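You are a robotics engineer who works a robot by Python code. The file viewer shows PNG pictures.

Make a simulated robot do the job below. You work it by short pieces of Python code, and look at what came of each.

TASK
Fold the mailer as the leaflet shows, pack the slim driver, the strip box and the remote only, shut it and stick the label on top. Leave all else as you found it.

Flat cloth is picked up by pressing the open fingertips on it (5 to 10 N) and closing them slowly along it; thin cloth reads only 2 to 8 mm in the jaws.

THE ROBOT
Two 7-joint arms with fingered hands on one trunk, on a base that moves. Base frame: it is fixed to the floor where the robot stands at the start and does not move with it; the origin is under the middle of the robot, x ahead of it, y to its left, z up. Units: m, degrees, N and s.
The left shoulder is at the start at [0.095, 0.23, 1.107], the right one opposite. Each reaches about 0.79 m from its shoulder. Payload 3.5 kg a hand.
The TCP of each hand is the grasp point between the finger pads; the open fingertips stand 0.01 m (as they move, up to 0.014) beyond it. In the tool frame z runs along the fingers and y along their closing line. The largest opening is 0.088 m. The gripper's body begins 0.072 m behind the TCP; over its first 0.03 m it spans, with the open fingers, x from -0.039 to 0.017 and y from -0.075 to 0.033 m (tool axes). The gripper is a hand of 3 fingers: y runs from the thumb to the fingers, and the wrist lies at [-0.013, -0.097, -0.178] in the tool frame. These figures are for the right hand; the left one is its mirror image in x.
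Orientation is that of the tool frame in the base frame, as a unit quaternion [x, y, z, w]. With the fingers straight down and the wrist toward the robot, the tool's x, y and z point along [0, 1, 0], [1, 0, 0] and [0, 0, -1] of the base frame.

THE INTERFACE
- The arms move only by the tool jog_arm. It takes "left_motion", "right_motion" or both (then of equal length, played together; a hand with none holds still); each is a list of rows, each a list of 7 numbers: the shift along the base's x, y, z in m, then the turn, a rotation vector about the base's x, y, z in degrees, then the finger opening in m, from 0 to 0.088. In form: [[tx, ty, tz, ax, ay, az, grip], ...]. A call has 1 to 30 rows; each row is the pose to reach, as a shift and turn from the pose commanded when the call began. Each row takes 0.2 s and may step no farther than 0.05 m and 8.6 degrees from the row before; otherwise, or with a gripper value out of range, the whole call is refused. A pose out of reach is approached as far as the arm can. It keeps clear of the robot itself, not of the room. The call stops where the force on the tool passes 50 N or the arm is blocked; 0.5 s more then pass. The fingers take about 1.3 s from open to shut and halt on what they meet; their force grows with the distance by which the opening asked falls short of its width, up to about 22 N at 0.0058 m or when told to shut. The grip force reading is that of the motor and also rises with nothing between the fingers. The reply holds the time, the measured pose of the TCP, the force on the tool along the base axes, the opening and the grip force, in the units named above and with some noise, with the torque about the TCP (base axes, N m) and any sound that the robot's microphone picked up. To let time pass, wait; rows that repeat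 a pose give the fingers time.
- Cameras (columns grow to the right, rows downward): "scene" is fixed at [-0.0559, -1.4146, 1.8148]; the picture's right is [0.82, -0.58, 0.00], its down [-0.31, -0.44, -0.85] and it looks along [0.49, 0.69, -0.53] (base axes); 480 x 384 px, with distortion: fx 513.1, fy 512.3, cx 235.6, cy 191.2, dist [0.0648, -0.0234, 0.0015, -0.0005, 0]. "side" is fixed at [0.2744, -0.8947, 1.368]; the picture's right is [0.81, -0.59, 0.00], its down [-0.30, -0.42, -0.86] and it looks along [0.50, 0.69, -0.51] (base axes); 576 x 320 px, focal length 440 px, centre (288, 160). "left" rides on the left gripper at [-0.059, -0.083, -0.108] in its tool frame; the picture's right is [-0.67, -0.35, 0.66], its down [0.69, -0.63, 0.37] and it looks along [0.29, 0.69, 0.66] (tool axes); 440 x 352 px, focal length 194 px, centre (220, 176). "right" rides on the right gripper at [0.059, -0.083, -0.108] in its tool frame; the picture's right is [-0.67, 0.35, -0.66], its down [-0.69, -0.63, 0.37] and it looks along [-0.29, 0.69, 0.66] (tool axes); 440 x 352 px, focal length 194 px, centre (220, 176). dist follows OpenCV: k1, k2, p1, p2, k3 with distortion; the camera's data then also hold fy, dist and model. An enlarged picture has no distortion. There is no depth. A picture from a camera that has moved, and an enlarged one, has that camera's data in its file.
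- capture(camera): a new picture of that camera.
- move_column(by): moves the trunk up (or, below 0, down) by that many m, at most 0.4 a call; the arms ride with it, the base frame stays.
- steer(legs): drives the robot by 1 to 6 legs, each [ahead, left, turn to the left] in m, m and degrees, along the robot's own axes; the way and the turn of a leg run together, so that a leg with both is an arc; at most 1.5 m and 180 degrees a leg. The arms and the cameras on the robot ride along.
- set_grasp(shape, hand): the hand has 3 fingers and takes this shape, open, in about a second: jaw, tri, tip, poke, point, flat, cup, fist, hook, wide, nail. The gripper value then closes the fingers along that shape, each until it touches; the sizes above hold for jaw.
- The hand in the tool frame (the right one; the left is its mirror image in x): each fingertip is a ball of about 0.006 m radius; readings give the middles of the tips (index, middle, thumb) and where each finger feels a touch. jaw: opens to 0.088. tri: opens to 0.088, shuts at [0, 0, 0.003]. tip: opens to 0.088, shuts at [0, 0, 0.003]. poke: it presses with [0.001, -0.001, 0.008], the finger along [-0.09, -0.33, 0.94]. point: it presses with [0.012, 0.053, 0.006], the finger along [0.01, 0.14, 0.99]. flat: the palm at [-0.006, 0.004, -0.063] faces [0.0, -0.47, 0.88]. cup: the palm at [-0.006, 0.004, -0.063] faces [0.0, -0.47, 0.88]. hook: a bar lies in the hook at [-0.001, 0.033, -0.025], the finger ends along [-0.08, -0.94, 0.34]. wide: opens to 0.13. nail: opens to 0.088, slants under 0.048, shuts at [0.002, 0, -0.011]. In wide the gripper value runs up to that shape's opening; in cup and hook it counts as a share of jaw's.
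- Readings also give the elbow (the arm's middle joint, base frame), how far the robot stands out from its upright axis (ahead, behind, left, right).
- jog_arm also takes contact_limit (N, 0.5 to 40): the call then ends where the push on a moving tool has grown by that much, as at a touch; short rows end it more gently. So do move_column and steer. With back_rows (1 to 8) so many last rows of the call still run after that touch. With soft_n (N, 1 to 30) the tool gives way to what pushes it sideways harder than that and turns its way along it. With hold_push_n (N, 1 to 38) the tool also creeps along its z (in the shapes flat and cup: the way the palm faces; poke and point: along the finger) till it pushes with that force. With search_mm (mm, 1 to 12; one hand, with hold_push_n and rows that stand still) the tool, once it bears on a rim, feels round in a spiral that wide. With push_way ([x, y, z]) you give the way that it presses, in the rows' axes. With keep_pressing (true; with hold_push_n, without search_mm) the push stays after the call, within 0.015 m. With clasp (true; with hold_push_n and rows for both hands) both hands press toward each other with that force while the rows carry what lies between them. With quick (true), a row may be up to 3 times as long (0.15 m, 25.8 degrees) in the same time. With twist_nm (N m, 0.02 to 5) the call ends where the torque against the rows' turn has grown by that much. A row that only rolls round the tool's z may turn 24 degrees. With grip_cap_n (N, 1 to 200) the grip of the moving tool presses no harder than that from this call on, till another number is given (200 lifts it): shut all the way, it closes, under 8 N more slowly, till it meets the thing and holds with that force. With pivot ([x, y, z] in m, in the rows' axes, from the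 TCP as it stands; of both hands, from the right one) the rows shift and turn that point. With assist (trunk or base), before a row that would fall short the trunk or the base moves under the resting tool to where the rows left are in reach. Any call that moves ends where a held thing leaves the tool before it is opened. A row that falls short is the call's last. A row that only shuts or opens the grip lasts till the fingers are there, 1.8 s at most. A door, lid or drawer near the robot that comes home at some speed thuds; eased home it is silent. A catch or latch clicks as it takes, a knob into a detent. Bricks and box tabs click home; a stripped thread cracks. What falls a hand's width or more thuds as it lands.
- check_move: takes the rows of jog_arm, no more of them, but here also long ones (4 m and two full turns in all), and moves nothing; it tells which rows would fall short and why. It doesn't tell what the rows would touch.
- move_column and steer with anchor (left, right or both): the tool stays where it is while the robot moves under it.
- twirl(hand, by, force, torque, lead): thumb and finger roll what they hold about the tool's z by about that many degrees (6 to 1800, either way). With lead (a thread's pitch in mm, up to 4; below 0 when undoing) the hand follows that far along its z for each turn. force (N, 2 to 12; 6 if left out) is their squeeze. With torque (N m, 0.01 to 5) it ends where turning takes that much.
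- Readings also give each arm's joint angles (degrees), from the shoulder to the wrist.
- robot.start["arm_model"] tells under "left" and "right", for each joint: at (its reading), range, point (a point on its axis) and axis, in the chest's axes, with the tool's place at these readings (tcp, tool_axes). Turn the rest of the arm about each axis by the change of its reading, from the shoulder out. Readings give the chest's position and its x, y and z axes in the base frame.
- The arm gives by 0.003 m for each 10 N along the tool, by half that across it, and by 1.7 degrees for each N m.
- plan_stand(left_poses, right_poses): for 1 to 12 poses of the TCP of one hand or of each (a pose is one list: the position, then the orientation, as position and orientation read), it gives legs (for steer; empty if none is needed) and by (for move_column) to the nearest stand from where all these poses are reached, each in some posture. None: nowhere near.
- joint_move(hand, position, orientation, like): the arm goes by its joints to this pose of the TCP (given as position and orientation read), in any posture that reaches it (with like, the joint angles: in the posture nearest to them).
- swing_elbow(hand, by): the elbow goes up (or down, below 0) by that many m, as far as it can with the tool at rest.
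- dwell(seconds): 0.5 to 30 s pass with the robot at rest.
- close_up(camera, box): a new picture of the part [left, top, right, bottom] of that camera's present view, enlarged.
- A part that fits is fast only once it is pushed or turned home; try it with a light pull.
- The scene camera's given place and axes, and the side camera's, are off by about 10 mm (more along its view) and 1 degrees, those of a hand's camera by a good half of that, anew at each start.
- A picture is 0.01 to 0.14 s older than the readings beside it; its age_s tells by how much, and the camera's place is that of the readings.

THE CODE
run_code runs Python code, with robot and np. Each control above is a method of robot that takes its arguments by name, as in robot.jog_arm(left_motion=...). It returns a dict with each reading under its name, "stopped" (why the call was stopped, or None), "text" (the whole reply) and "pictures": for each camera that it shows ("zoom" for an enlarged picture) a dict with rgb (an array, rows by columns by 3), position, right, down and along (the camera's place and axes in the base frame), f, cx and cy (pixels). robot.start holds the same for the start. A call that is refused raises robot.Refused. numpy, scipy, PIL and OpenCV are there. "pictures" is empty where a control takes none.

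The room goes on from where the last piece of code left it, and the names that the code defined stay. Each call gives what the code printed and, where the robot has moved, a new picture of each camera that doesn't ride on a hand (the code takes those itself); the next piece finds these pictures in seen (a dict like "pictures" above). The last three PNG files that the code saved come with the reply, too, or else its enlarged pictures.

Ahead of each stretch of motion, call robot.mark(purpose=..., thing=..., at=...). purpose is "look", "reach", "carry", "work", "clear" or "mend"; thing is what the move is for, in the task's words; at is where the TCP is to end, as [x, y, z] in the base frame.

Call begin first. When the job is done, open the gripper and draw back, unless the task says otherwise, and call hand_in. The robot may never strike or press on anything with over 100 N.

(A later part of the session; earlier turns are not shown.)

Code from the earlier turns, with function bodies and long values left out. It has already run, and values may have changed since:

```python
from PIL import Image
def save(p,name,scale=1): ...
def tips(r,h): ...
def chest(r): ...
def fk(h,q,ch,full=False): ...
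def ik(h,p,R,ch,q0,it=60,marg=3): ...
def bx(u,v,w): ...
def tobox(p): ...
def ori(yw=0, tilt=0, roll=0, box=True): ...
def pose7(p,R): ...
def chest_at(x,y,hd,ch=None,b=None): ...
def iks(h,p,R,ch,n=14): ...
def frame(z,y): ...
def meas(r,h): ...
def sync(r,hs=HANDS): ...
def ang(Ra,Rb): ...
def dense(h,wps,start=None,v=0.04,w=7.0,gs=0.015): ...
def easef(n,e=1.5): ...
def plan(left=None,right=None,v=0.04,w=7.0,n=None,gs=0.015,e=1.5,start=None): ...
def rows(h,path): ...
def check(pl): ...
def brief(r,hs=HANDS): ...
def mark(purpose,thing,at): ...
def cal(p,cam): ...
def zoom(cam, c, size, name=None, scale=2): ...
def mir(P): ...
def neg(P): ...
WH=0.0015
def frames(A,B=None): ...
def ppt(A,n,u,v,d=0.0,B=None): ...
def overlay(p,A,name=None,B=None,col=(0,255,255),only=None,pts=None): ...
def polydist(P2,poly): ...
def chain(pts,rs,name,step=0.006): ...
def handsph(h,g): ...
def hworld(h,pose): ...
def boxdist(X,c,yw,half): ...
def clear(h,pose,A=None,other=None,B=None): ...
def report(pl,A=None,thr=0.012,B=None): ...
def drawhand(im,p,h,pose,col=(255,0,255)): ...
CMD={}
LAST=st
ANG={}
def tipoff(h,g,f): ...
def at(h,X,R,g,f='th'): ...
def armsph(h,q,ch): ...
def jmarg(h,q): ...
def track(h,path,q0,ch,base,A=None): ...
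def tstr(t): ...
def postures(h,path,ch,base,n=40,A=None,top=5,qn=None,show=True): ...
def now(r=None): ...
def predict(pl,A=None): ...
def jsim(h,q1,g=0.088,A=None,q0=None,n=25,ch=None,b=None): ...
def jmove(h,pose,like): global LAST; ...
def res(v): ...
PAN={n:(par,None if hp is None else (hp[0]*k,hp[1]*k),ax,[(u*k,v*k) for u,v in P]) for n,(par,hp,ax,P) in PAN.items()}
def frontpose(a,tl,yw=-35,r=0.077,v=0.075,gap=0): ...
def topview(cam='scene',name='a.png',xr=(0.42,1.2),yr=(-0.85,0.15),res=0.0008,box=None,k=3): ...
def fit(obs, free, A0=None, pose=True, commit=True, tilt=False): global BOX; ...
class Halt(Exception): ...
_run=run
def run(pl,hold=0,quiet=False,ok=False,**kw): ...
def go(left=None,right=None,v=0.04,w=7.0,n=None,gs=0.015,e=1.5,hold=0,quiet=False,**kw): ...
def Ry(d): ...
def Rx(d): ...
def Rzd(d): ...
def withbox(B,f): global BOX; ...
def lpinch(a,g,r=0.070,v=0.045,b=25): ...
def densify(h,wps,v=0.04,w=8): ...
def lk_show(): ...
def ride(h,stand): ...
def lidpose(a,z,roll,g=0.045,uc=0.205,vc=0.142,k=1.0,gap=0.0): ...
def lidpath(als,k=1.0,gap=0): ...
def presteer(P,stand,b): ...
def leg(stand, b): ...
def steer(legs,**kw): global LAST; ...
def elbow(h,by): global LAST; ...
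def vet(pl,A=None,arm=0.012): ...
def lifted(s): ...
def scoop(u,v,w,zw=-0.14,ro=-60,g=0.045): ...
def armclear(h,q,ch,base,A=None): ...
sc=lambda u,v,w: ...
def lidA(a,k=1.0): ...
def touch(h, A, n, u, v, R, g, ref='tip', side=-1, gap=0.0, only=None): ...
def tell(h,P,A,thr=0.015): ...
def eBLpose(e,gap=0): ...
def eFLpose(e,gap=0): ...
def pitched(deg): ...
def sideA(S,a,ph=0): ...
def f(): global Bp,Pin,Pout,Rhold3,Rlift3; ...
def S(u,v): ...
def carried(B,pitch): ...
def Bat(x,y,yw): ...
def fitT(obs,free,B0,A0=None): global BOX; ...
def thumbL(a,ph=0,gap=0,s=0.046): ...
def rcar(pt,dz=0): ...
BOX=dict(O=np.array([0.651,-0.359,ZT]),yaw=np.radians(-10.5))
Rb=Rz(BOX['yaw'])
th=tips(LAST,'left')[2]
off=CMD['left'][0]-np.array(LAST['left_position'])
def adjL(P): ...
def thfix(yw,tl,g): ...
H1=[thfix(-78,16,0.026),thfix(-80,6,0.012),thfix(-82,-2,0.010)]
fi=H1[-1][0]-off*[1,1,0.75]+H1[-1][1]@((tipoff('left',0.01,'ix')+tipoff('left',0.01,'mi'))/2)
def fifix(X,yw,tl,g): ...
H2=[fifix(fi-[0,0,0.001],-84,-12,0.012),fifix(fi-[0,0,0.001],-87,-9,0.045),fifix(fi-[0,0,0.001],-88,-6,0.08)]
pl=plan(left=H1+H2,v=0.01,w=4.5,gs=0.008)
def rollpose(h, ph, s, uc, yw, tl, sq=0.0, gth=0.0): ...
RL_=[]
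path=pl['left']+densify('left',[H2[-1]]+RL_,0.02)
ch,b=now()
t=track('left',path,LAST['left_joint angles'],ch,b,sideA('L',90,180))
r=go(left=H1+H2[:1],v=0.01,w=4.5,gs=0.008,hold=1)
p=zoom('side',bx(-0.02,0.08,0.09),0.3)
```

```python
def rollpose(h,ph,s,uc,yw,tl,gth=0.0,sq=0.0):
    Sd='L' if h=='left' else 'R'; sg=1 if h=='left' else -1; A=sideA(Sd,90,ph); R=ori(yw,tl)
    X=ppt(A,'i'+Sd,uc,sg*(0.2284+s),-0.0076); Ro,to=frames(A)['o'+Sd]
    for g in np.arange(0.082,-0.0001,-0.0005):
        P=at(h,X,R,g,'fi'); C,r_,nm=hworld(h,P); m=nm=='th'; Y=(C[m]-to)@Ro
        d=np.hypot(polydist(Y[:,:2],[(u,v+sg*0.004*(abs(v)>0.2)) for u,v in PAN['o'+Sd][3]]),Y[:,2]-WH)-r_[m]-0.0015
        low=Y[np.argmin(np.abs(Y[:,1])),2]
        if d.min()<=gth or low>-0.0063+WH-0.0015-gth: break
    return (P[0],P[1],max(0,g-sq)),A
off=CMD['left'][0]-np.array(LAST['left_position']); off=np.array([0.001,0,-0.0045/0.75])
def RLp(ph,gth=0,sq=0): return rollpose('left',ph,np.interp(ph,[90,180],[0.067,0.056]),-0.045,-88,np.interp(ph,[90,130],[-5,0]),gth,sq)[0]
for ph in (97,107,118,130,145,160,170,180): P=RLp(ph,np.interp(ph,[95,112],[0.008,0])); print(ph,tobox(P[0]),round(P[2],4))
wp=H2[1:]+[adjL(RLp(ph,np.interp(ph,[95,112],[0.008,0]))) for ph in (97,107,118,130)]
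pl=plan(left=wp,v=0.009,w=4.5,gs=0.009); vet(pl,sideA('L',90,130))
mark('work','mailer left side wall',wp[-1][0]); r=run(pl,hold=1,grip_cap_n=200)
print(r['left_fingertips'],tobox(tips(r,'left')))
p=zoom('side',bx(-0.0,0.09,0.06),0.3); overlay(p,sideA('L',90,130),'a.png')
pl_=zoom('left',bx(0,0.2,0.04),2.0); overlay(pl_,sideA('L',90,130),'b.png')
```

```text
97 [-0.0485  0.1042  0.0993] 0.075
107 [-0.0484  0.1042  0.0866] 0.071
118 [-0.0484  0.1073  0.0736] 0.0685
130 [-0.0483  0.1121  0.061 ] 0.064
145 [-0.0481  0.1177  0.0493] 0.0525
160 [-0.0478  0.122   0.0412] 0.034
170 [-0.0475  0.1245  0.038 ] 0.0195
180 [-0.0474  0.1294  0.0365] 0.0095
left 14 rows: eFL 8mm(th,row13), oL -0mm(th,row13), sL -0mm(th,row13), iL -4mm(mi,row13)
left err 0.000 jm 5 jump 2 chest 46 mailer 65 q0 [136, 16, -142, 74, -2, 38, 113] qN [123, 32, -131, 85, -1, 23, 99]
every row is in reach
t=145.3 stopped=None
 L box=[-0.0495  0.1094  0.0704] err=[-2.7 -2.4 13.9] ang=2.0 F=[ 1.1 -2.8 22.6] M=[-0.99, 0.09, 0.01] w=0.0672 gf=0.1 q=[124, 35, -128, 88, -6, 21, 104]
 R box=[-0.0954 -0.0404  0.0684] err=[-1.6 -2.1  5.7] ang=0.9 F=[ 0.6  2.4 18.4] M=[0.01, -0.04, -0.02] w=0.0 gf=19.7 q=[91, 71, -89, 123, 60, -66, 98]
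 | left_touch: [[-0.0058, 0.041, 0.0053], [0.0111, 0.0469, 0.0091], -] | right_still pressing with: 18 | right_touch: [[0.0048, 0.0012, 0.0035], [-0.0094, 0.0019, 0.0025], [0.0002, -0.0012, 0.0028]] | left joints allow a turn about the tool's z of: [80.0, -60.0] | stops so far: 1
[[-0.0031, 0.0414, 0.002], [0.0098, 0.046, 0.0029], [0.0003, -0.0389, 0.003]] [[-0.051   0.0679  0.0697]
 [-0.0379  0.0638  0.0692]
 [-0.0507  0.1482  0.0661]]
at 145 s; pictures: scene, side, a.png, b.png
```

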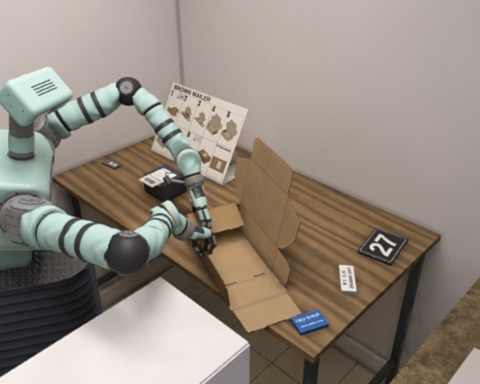

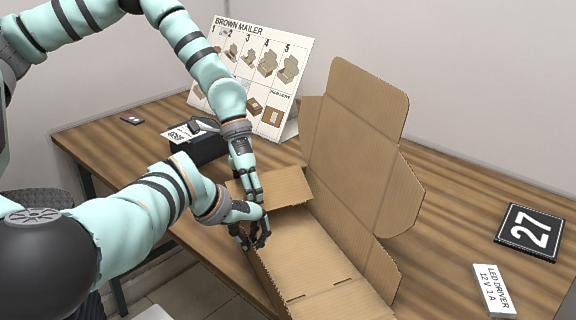

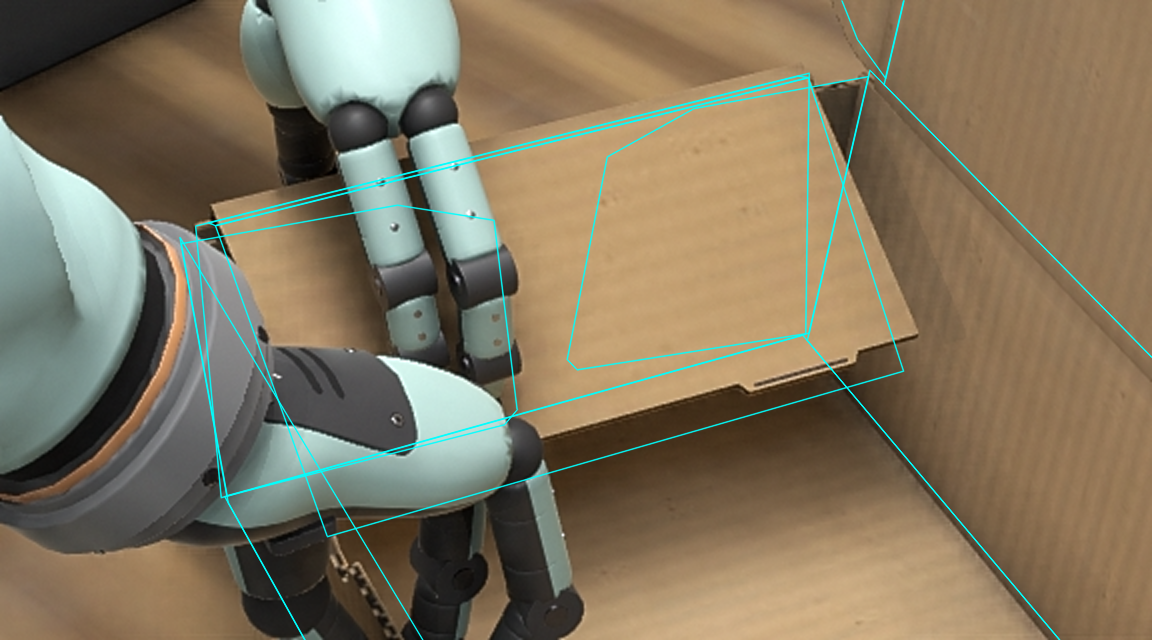

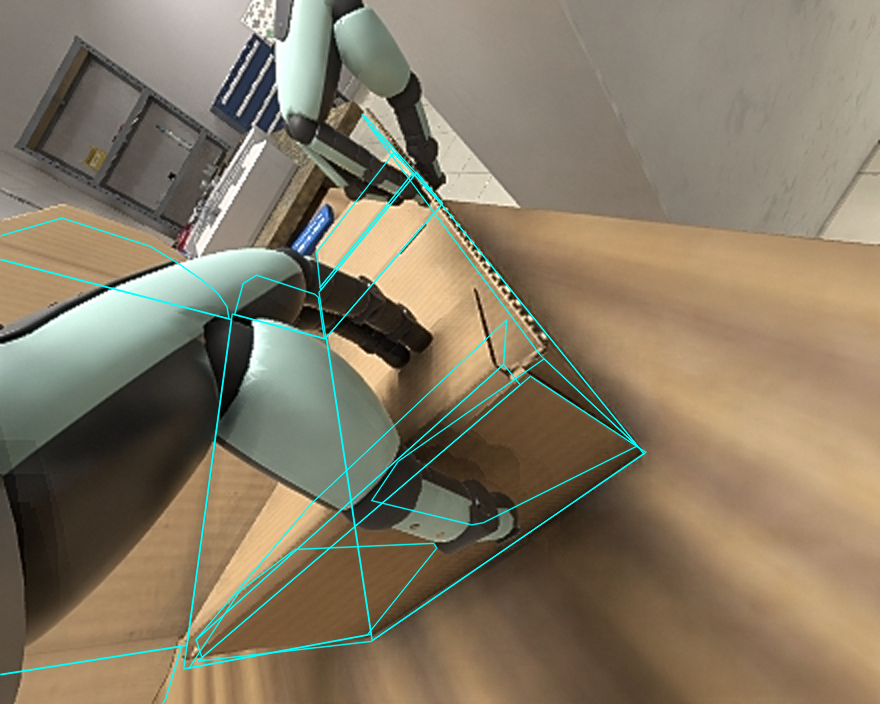

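```python
p1=zoom('side',bx(0.08,0.125,0.08),0.14,'a.png')
p2=zoom('left',bx(0.085,0.13,0.085),0.07,'b.png')
p3=zoom('left',bx(-0.085,0.125,0.085),0.05,'c.png')
```

```text
at 145 s; pictures: a.png, b.png, c.png
```

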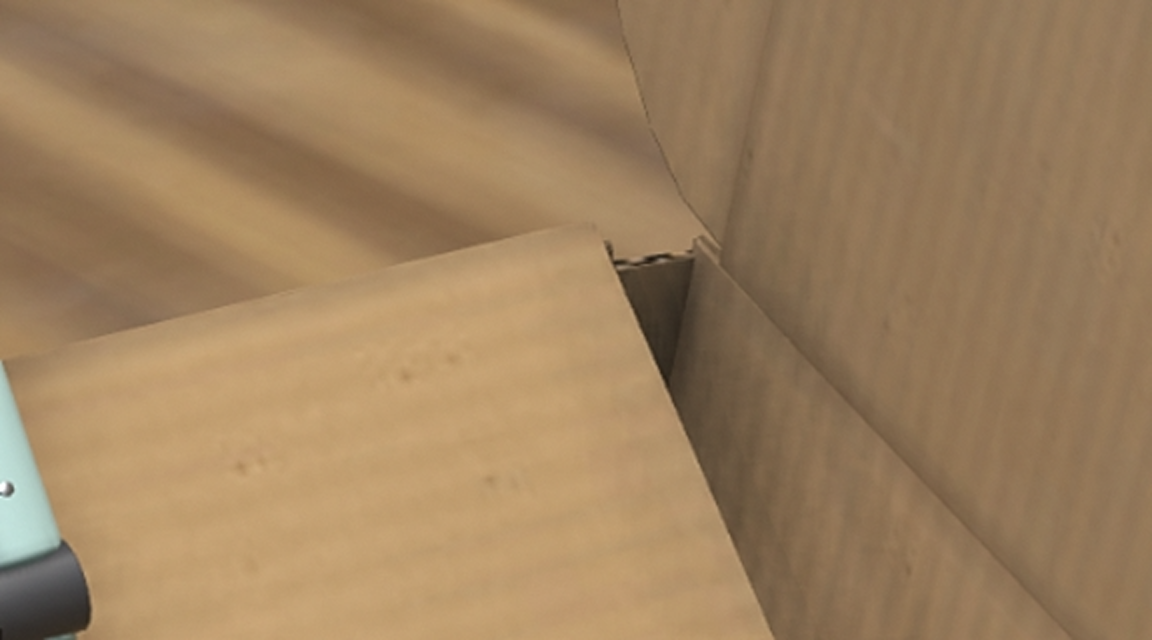

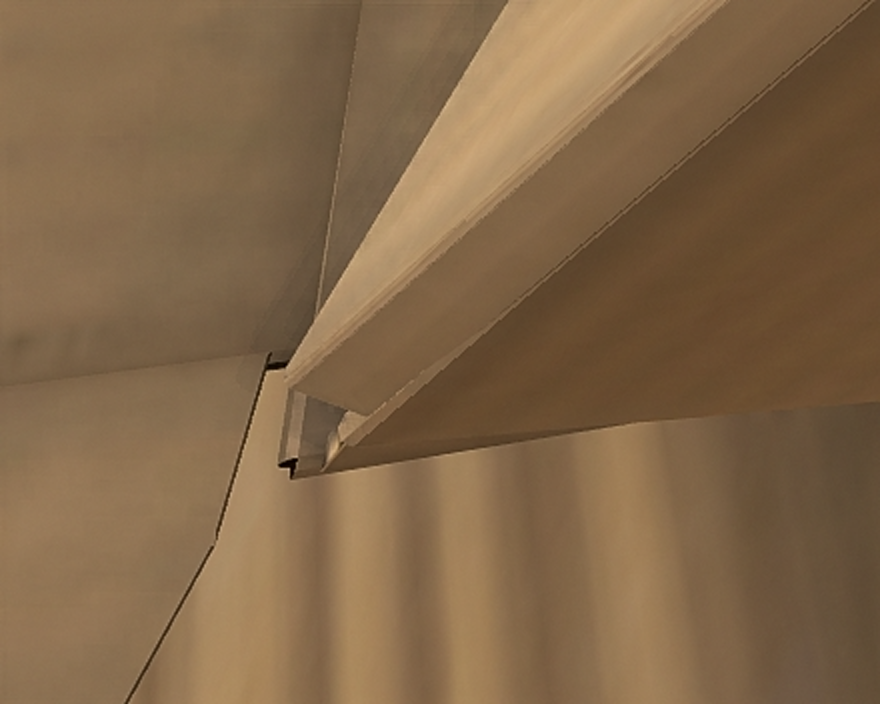

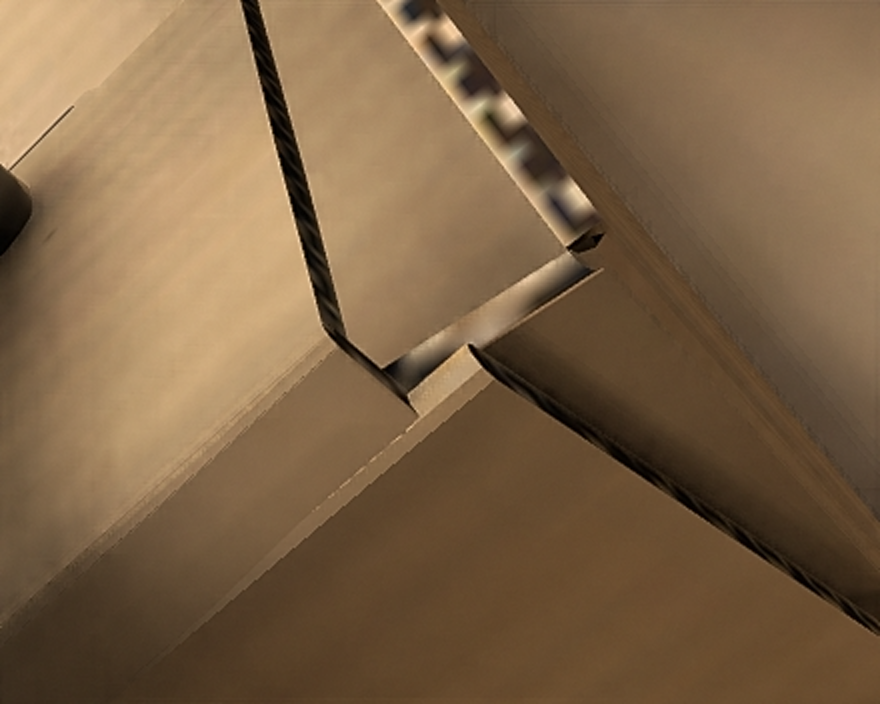

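```python
mark('mend','mailer left side wall',RLp(100,0.003)[0])
r=go(left=[adjL(RLp(112,0.002)),adjL(RLp(100,0.004))],v=0.012)
Pf=np.array(LAST['right_position']); print(tobox(Pf))
r=go(right=[(CMD['right'][0]+Rb@[0.009,0,0.004],)],n=3,hold=1)
p=zoom('side',bx(0.0,0.0,0.1),0.6); overlay(p,dict(sideA('L',90,100),front=90),'a.png')
```

```text
t=147.2 stopped=None
 L box=[-0.0462  0.1029  0.095 ] err=[ 1.3 -0.1  4.1] ang=0.3 F=[ 0.1 -0.2  0.9] M=[-0.02, -0.02, 0.03] w=0.0703 gf=0.1 q=[131, 30, -133, 85, -7, 28, 108]
 R box=[-0.095 -0.039  0.067] err=[-1.  -0.8  4.3] ang=0.9 F=[-2.1  1.7 16.6] M=[-0.01, 0.0, 0.01] w=0.0 gf=19.7 q=[91, 71, -89, 124, 60, -66, 98]
 | left_touch: [-, [0.0079, 0.0438, 0.0101], -] | right_still pressing with: 18 | right_touch: [[0.005, 0.0014, 0.0038], [-0.0082, 0.001, 0.0022], [-0.0004, -0.0027, 0.0018]] | left joints allow a turn about the tool's z of: [70.0, -30.0] | stops so far: 1
[-0.095 -0.039  0.067]
t=148.5 stopped=None
 L box=[-0.0462  0.1028  0.0947] err=[ 1.2 -0.2  3.8] ang=0.4 F=[ 0.6 -1.8  1.1] M=[-0.05, 0.01, 0.01] w=0.0705 gf=0.0 q=[131, 30, -133, 85, -7, 28, 108]
 R box=[-0.0854 -0.0386  0.0696] err=[-0.3 -0.5  2.9] ang=0.6 F=[-2.6  3.5 10.5] M=[0.02, 0.02, -0.03] w=0.0 gf=20.1 q=[92, 71, -89, 122, 61, -65, 97]
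 | left_touch: [-, [0.009, 0.0432, 0.01], -] | right_touch: [[0.0051, 0.0006, 0.0036], [-0.0097, 0.0011, 0.0021], [-0.0002, -0.002, 0.0033]] | right joints allow a turn about the tool's z of: [60.0, -30.0] | stops so far: 1
at 148 s; pictures: scene, side, a.png
```

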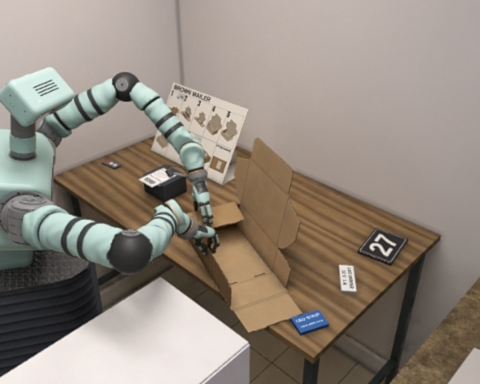

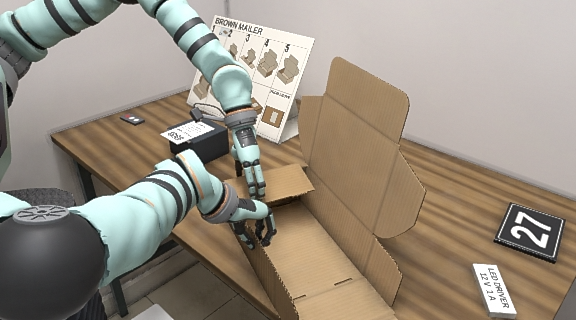

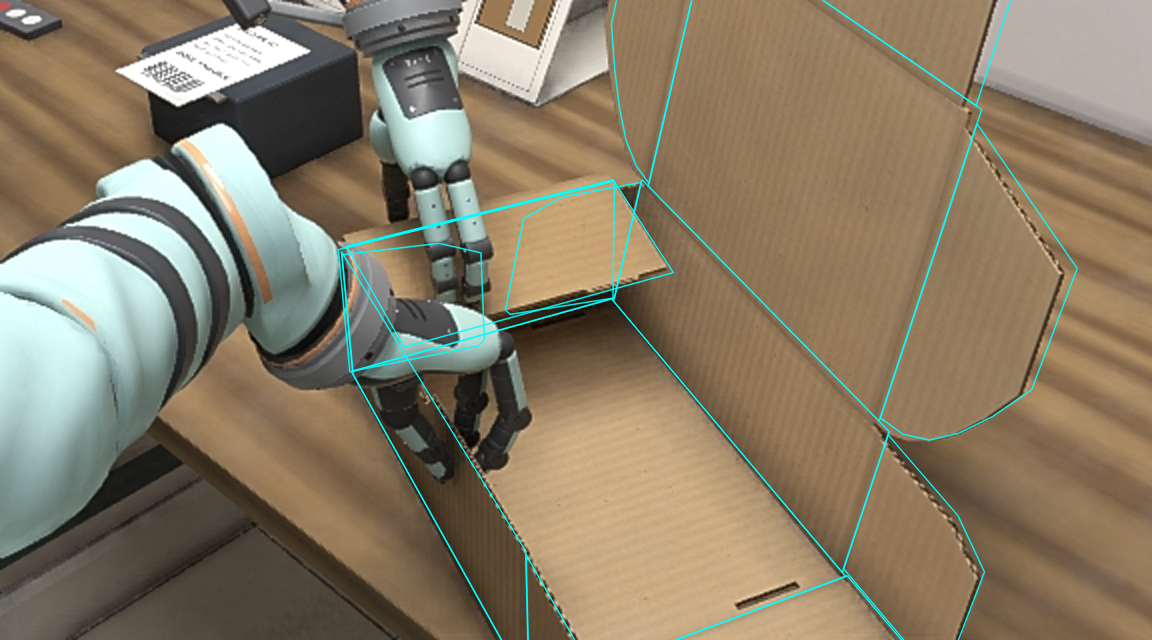

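```python
ANG.update(front=85,back=80,oL=90,sL=30,iL=70)
def pullR(b,gap=0,lid=0): 
    A=dict(ANG,back=b,lid=lid); return touch('right',A,'dR',0.303,-0.158,ori(12,20),0.04,'fi',gap=gap),A
P,A=pullR(80,0.008); tell('right',P,A,0.02); P2,A2=pullR(90,0,3); tell('right',P2,A2,0.02)
c0=CMD['right'][0]
wr=[(c0+[0,0,0.006],None,0.018),(c0+Rb@[0,-0.005,0.05],None,0.032),(bx(0.0,-0.11,0.22),ori(8,15),0.04),(P[0]+Rb@[-0.01,0,0.05],P[1],0.04),P]
pl=plan(right=wr,v=0.04,gs=0.012); vet(pl)
mark('mend','mailer back wall',P[0]); r=run(pl)
p=zoom('side',bx(0.05,-0.05,0.13),0.6); overlay(p,ANG,'a.png')
```

```text
[ 0.129  -0.1613  0.2027] ('ix', array([ 0.333, -0.151]), np.float64(0.0219)) {'dR': (6, 'ix')}
   [ 0.07   -0.1613  0.2118] ('ix', array([ 0.329, -0.151]), np.float64(0.0146)) {'lid': (20, 'ix'), 'dR': (0, 'ix')}
right 12 rows: front -5mm(th,row0), dR 6mm(ix,row11)
right err 0.000 jm 22 jump 16 cabinet 70 mailer 80 q0 [92, 70, -89, 120, 62, -64, 96] qN [95, 59, -77, 60, 108, -37, 8]
every row is in reach
t=153.8 stopped=None
 L box=[-0.0463  0.1026  0.0948] err=[ 1.1 -0.4  3.9] ang=0.3 F=[0.2 0.3 0.3] M=[-0.01, -0.02, 0.03] w=0.0704 gf=0.0 q=[131, 30, -133, 85, -7, 28, 108]
 R box=[ 0.1298 -0.1608  0.197 ] err=[ 0.9  0.3 -5.7] ang=0.2 F=[ 0.6  0.  -0.2] M=[0.0, 0.01, -0.03] w=0.0386 gf=0.1 q=[93, 59, -74, 62, 103, -38, 12]
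 | left_touch: [-, [0.0083, 0.0419, 0.0108], -] | right joints allow a turn about the tool's z of: [0.0, -30.0] | stops so far: 1
at 154 s; pictures: scene, side, a.png
```

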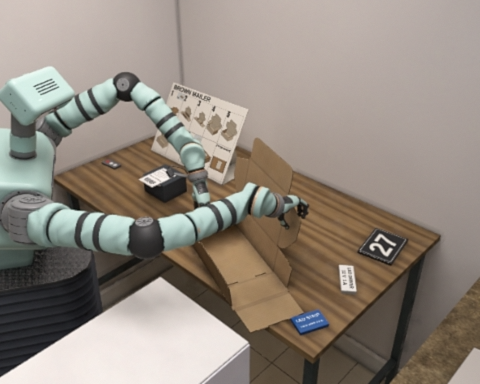

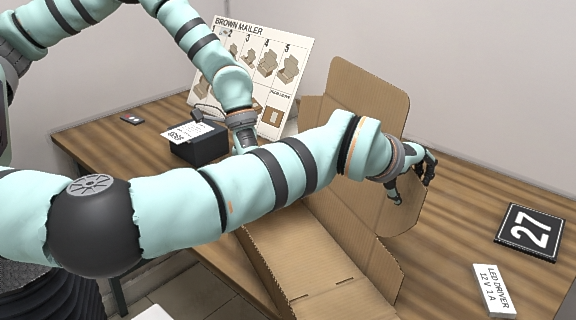

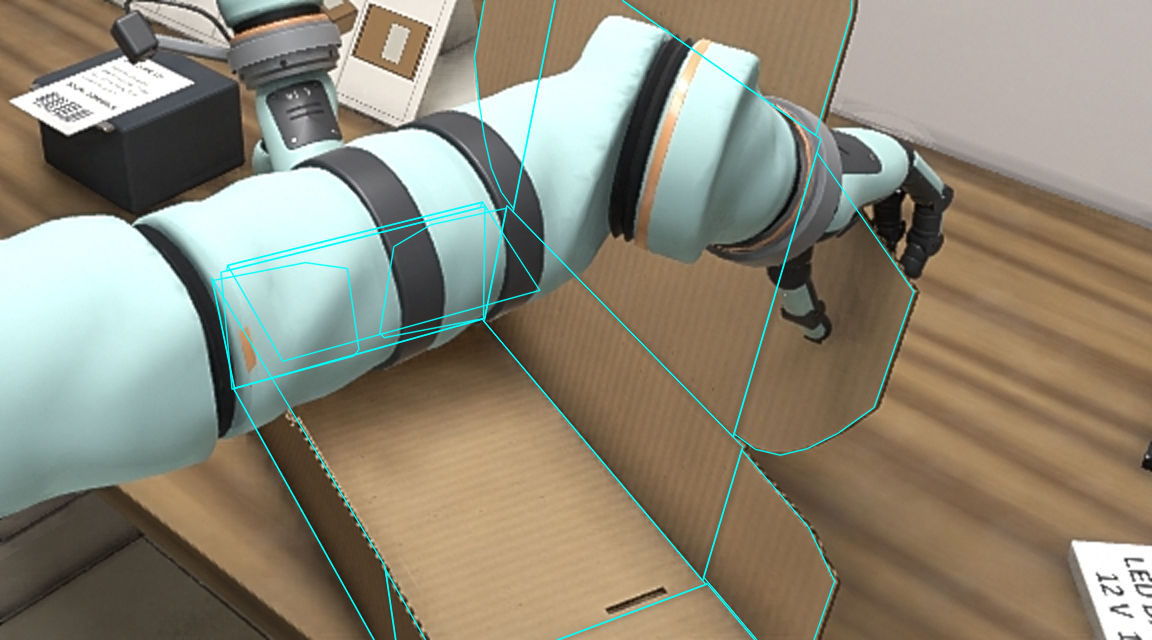

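```python
sync(LAST)
P2,A2=pullR(90.5,0,3)
mark('mend','mailer back wall',P2[0]); r=go(right=[P2],v=0.012,hold=1)
p=zoom('side',bx(0.05,-0.05,0.13),0.6); overlay(p,dict(ANG,back=90.5,lid=3),'a.png')
pl_=zoom('left',bx(0,0.2,0.04),2.0); overlay(pl_,dict(ANG,back=90.5,lid=3),'b.png')
```

```text
t=155.4 stopped=None
 L box=[-0.0464  0.1025  0.0948] err=[-0.1 -0.1  0. ] ang=0.2 F=[0.  0.2 0.8] M=[-0.04, 0.0, -0.03] w=0.0709 gf=0.1 q=[131, 30, -133, 85, -7, 28, 108]
 R box=[ 0.0668 -0.1631  0.2138] err=[-1.3 -1.6  1.9] ang=0.3 F=[-0.4  0.5 -0.7] M=[-0.01, 0.03, 0.0] w=0.0386 gf=0.1 q=[96, 74, -78, 84, 94, -36, 27]
 | left_touch: [-, [0.0083, 0.0437, 0.0106], -] | right joints allow a turn about the tool's z of: [0.0, 0.0] | stops so far: 1
at 155 s; pictures: scene, side, a.png, b.png
```

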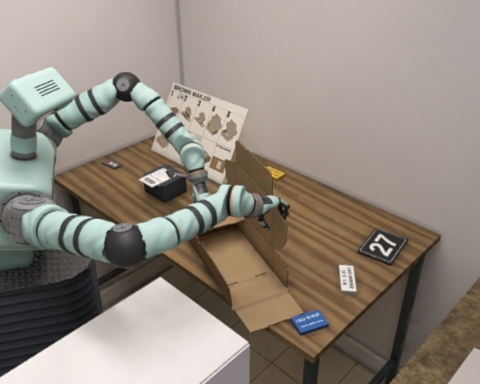

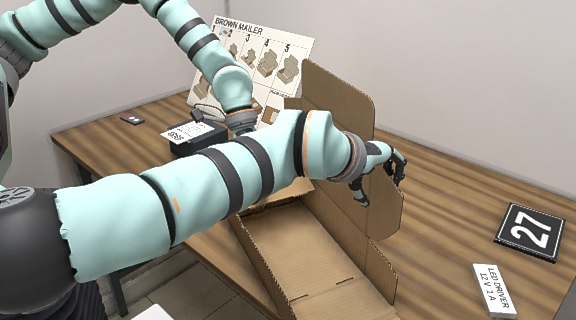

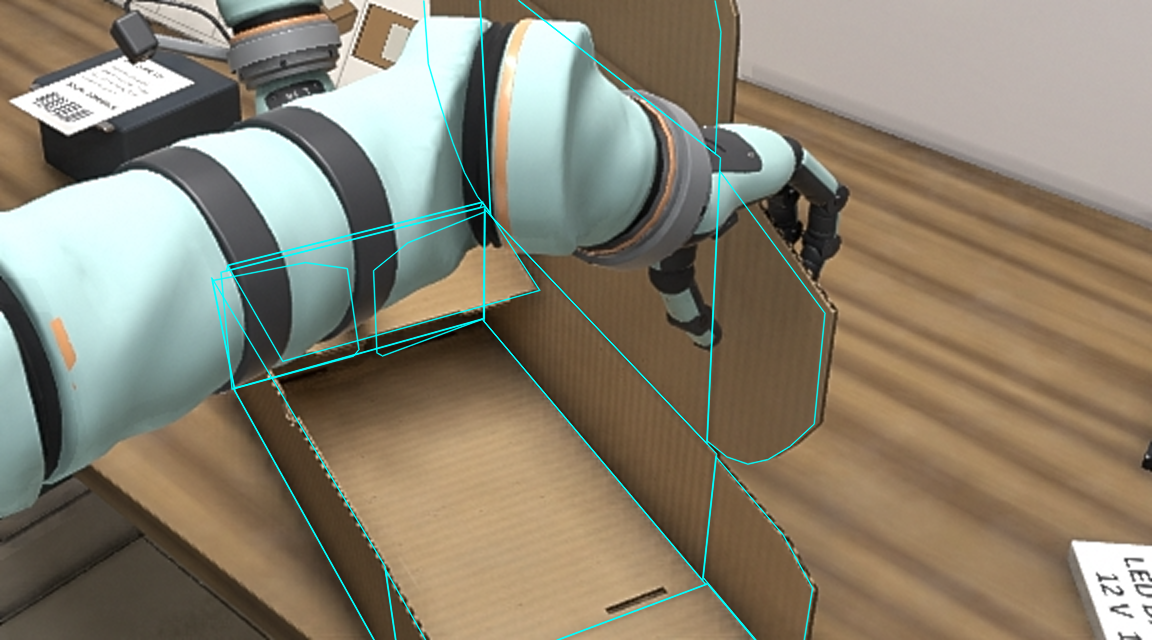

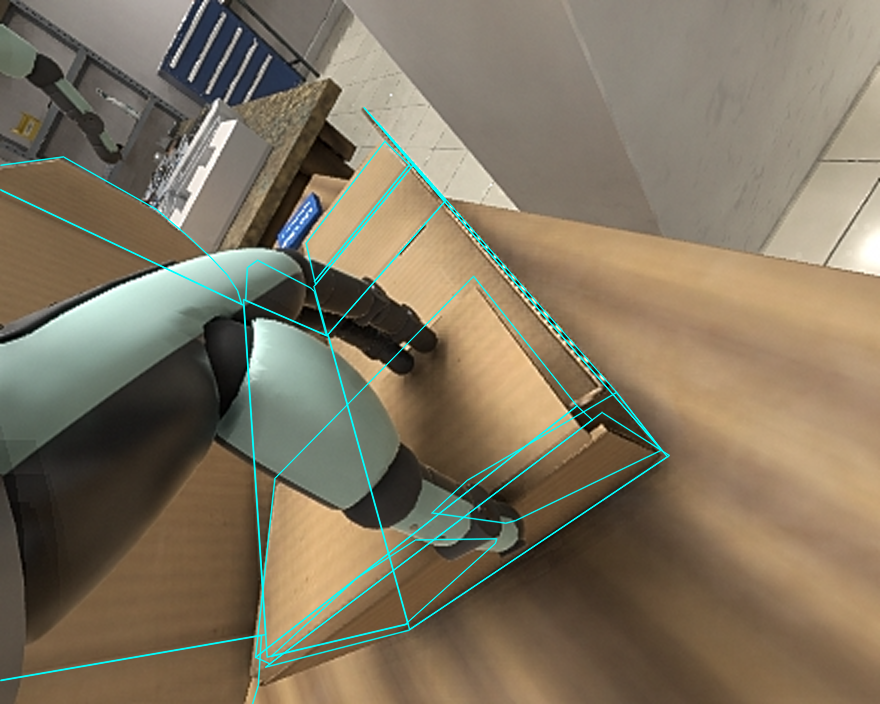

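```python
import inspect
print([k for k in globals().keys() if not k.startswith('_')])
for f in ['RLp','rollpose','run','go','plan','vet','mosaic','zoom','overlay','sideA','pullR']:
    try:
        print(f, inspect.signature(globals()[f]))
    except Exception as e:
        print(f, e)
print(ANG); print(BOX)
```

```text
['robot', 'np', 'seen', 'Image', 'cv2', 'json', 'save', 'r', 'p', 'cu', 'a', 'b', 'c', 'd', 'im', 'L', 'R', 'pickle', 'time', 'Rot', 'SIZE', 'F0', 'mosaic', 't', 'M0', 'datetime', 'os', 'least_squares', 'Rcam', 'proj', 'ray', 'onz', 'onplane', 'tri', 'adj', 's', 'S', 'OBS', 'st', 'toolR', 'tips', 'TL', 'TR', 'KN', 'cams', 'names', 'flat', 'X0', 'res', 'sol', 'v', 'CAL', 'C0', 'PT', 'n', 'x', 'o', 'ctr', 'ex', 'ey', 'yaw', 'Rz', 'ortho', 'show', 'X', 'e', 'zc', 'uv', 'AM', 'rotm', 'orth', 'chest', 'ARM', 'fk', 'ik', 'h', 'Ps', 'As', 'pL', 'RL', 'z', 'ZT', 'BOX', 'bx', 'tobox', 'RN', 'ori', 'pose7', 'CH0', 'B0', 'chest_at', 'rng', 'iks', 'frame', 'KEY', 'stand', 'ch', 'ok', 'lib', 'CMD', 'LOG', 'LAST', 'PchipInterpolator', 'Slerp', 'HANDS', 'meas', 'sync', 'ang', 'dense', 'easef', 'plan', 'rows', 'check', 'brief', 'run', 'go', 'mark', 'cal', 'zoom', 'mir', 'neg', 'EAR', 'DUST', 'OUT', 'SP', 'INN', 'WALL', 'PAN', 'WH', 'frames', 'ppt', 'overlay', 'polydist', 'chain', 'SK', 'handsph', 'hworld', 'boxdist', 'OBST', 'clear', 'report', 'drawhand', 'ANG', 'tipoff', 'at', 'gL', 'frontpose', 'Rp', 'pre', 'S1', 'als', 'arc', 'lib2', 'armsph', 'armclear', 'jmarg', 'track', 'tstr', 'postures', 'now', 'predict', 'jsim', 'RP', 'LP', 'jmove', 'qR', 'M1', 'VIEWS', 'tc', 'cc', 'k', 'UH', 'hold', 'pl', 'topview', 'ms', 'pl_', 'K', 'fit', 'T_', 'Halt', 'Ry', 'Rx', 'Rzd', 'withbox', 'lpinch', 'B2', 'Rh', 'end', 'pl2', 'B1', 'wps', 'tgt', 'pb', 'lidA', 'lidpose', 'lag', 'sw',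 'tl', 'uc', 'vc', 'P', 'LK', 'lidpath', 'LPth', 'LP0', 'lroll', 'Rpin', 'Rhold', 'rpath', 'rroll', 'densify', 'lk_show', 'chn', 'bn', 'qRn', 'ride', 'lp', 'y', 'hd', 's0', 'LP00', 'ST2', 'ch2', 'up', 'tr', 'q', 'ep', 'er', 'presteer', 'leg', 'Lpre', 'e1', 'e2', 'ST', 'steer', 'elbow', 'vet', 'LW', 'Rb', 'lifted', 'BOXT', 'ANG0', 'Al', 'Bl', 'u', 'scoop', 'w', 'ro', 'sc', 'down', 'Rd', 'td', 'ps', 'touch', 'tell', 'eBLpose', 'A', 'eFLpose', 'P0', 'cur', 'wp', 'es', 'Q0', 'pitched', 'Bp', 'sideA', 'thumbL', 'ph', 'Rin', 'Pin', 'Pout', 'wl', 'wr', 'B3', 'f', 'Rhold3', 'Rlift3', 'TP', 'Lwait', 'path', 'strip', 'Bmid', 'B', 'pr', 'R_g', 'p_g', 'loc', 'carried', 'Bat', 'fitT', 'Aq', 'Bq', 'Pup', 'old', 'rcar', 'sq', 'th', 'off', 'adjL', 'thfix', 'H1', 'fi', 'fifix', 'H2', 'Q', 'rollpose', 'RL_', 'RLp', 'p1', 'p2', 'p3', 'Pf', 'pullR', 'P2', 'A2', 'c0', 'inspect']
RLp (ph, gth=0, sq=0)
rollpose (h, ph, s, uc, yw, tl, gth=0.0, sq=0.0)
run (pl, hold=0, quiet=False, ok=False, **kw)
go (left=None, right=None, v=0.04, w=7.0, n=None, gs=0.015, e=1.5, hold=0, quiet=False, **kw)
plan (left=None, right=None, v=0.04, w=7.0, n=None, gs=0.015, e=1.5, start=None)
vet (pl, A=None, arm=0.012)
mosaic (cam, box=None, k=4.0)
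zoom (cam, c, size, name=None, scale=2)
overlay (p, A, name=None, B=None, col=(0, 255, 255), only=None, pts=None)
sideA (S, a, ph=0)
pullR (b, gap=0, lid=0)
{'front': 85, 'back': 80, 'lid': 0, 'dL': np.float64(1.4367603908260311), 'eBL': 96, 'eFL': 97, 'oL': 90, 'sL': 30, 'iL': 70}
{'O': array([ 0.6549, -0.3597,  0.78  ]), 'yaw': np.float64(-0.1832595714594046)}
at 155 s; pictures: none, as the robot has not moved
```

```python
import dis
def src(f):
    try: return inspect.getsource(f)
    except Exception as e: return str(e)
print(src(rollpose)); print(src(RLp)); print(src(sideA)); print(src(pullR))
for ph in [100,107,118,130,145,160,170,180]:
    P=RLp(ph); print(ph, np.round(tobox(P[0]),4), round(P[2],4), 'fi',np.round(tobox(P[0]+P[1]@tipoff('left',P[2],'fi')),4) if True else '', 'th',np.round(tobox(P[0]+P[1]@tipoff('left',P[2],'th')),4))
print('CMD',np.round(tobox(CMD['left'][0]),4),CMD['left'][2])
p=zoom('side',bx(0,0.1,0.06),150,'a.png')
p=zoom('scene',bx(0,0.1,0.06),110,'b.png')
r=robot.capture(camera='left'); save(r['pictures']['left']['rgb'],'c.png') if False else Image.fromarray(r['pictures']['left']['rgb']).resize((880,704),Image.LANCZOS).save('c.png')
```

```text
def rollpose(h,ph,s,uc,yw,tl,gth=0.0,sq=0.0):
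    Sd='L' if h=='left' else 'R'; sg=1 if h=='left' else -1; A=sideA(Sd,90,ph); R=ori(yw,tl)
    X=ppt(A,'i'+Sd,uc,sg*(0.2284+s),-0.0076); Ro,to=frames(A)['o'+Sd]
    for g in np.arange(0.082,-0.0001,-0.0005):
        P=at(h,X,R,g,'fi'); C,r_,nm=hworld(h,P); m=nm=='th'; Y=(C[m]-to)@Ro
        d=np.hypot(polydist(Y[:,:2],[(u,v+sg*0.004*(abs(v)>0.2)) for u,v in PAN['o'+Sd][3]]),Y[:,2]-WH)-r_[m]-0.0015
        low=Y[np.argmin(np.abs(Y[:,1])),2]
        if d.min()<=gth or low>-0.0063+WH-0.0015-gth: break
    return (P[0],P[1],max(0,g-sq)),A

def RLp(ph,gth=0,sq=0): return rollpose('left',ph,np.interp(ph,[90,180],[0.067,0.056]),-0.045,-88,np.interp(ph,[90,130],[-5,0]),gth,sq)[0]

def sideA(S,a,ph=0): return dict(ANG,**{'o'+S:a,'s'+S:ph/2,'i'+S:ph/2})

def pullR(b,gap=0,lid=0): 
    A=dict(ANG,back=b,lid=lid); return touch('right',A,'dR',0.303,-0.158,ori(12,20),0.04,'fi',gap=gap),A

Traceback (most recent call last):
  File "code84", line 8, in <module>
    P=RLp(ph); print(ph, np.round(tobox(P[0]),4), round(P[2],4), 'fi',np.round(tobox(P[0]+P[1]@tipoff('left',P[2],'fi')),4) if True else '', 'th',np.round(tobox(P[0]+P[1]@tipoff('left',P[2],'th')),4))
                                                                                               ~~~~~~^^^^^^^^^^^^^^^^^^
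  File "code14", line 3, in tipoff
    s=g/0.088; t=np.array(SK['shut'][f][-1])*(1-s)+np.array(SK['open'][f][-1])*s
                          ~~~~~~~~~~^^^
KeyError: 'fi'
at 155 s; pictures: none, as the robot has not moved
```

```python
for ph in [100,107,118,130,145,160,170,180]:
    P=RLp(ph); print(ph, np.round(tobox(P[0]),4), round(P[2],4), 'ix',np.round(tobox(P[0]+P[1]@tipoff('left',P[2],'ix')),4), 'th',np.round(tobox(P[0]+P[1]@tipoff('left',P[2],'th')),4))
print('CMD',np.round(tobox(CMD['left'][0]),4),CMD['left'][2])
p=zoom('side',bx(0,0.1,0.06),150,'a.png')
p=zoom('scene',bx(0,0.1,0.06),110,'b.png')
r=robot.capture(camera='left'); Image.fromarray(r['pictures']['left']['rgb']).resize((880,704),Image.LANCZOS).save('c.png')
```

```text
100 [-0.0484  0.1009  0.0953] 0.0675 ix [-0.052   0.062   0.0905] th [-0.0498  0.1408  0.0964]
107 [-0.0484  0.103   0.0866] 0.0685 ix [-0.052   0.0635  0.0824] th [-0.0498  0.1434  0.0872]
118 [-0.0484  0.1073  0.0736] 0.0685 ix [-0.052   0.0677  0.0704] th [-0.0498  0.1478  0.0733]
130 [-0.0483  0.1121  0.061 ] 0.064 ix [-0.052   0.0746  0.0587] th [-0.0496  0.1503  0.0595]
145 [-0.0481  0.1177  0.0493] 0.0525 ix [-0.052   0.0859  0.0469] th [-0.0493  0.1504  0.0475]
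160 [-0.0478  0.122   0.0412] 0.034 ix [-0.052   0.0993  0.0386] th [-0.0486  0.1456  0.039 ]
170 [-0.0475  0.1245  0.038 ] 0.0195 ix [-0.052   0.1088  0.0352] th [-0.0481  0.141   0.0354]
180 [-0.0474  0.1294  0.0365] 0.0095 ix [-0.052   0.1186  0.0336] th [-0.0478  0.141   0.0337]
CMD [-0.0463  0.1026  0.0948] 0.071
at 155 s; pictures: a.png, b.png, c.png
```

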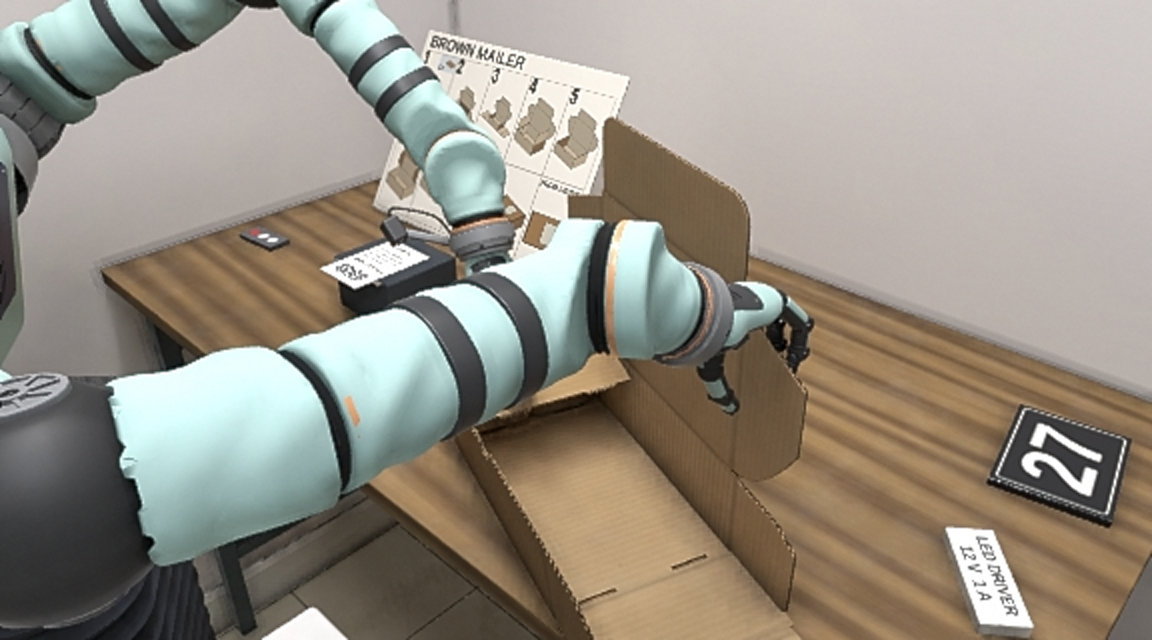

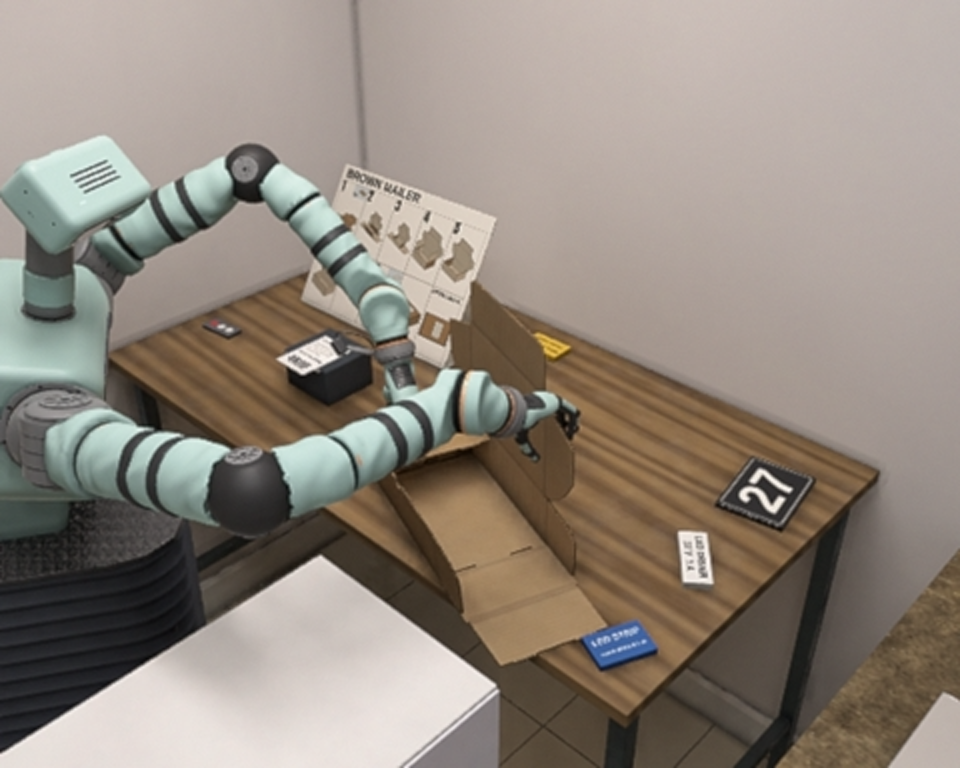

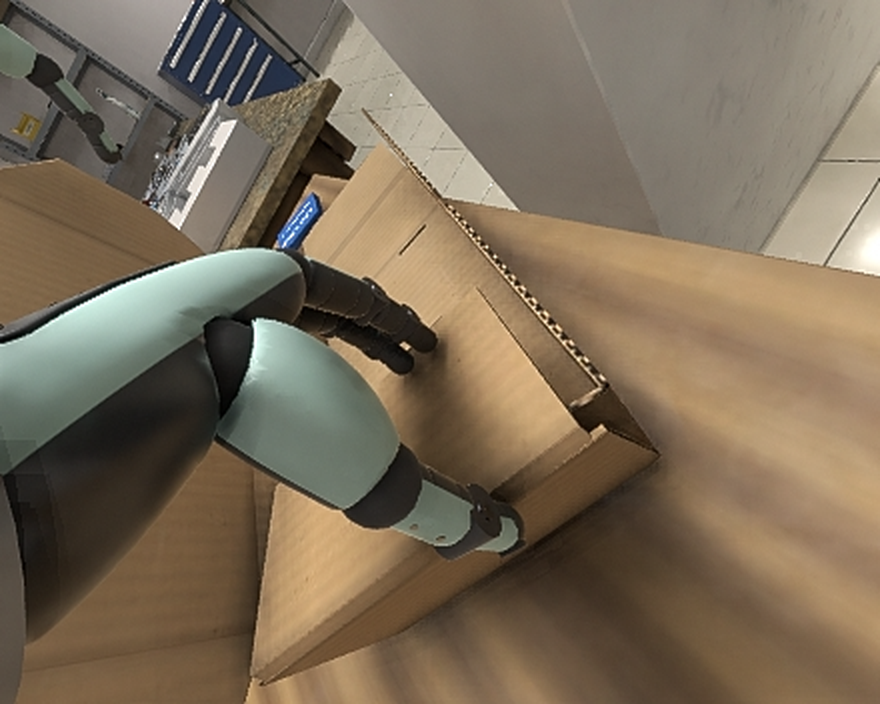

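```python
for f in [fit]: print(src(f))
pL=cal(r['pictures']['left'],'left') if 'cam' in str(inspect.signature(cal)) and False else None
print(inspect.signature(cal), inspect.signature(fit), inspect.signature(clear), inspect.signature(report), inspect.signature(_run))
pz=zoom('left',(300,205),130,'a.png') if False else None
```

```text
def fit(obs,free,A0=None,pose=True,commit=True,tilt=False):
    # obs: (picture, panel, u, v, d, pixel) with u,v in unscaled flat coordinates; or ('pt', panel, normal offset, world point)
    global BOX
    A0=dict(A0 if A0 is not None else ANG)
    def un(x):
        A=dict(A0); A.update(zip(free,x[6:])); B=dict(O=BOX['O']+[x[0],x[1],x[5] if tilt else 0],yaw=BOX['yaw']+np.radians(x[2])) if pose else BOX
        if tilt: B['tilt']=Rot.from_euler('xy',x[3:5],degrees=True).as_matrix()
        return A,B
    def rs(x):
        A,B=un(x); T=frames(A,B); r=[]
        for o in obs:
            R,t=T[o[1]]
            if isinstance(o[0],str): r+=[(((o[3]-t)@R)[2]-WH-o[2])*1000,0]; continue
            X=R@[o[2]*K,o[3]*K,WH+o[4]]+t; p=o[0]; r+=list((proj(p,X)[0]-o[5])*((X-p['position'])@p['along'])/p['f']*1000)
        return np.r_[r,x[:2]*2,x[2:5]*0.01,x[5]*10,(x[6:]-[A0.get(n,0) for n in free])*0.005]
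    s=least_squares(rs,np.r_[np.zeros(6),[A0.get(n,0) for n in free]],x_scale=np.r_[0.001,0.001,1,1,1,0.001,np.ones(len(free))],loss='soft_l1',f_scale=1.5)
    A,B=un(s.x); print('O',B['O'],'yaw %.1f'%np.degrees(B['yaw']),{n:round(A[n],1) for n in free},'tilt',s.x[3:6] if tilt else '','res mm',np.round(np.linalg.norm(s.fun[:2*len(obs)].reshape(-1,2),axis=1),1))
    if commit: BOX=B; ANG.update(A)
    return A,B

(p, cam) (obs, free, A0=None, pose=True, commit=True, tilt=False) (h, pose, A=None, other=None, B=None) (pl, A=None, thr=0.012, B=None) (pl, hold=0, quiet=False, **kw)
at 155 s; pictures: none, as the robot has not moved
```

```python
r=robot.capture(camera='left'); pL=cal(r['pictures']['left'],'left')
A=sideA('L',88,100); A['back']=90
overlay(pL,A,'a.png',only=['front','oL','sL','iL','eFL','base'])
rz=robot.close_up(camera='left',box=[240,140,350,280]); z=rz['pictures']['zoom']; print(z['rgb'].shape)
pz=cal(z,'left'); Image.fromarray(z['rgb']).resize((z['rgb'].shape[1]*2,z['rgb'].shape[0]*2),Image.LANCZOS).save('b.png')
overlay(pz,A,'c.png',only=['front','oL','sL','iL','eFL','base'])
```

```text
(352, 440, 3)
at 155 s; pictures: a.png, b.png, c.png
```

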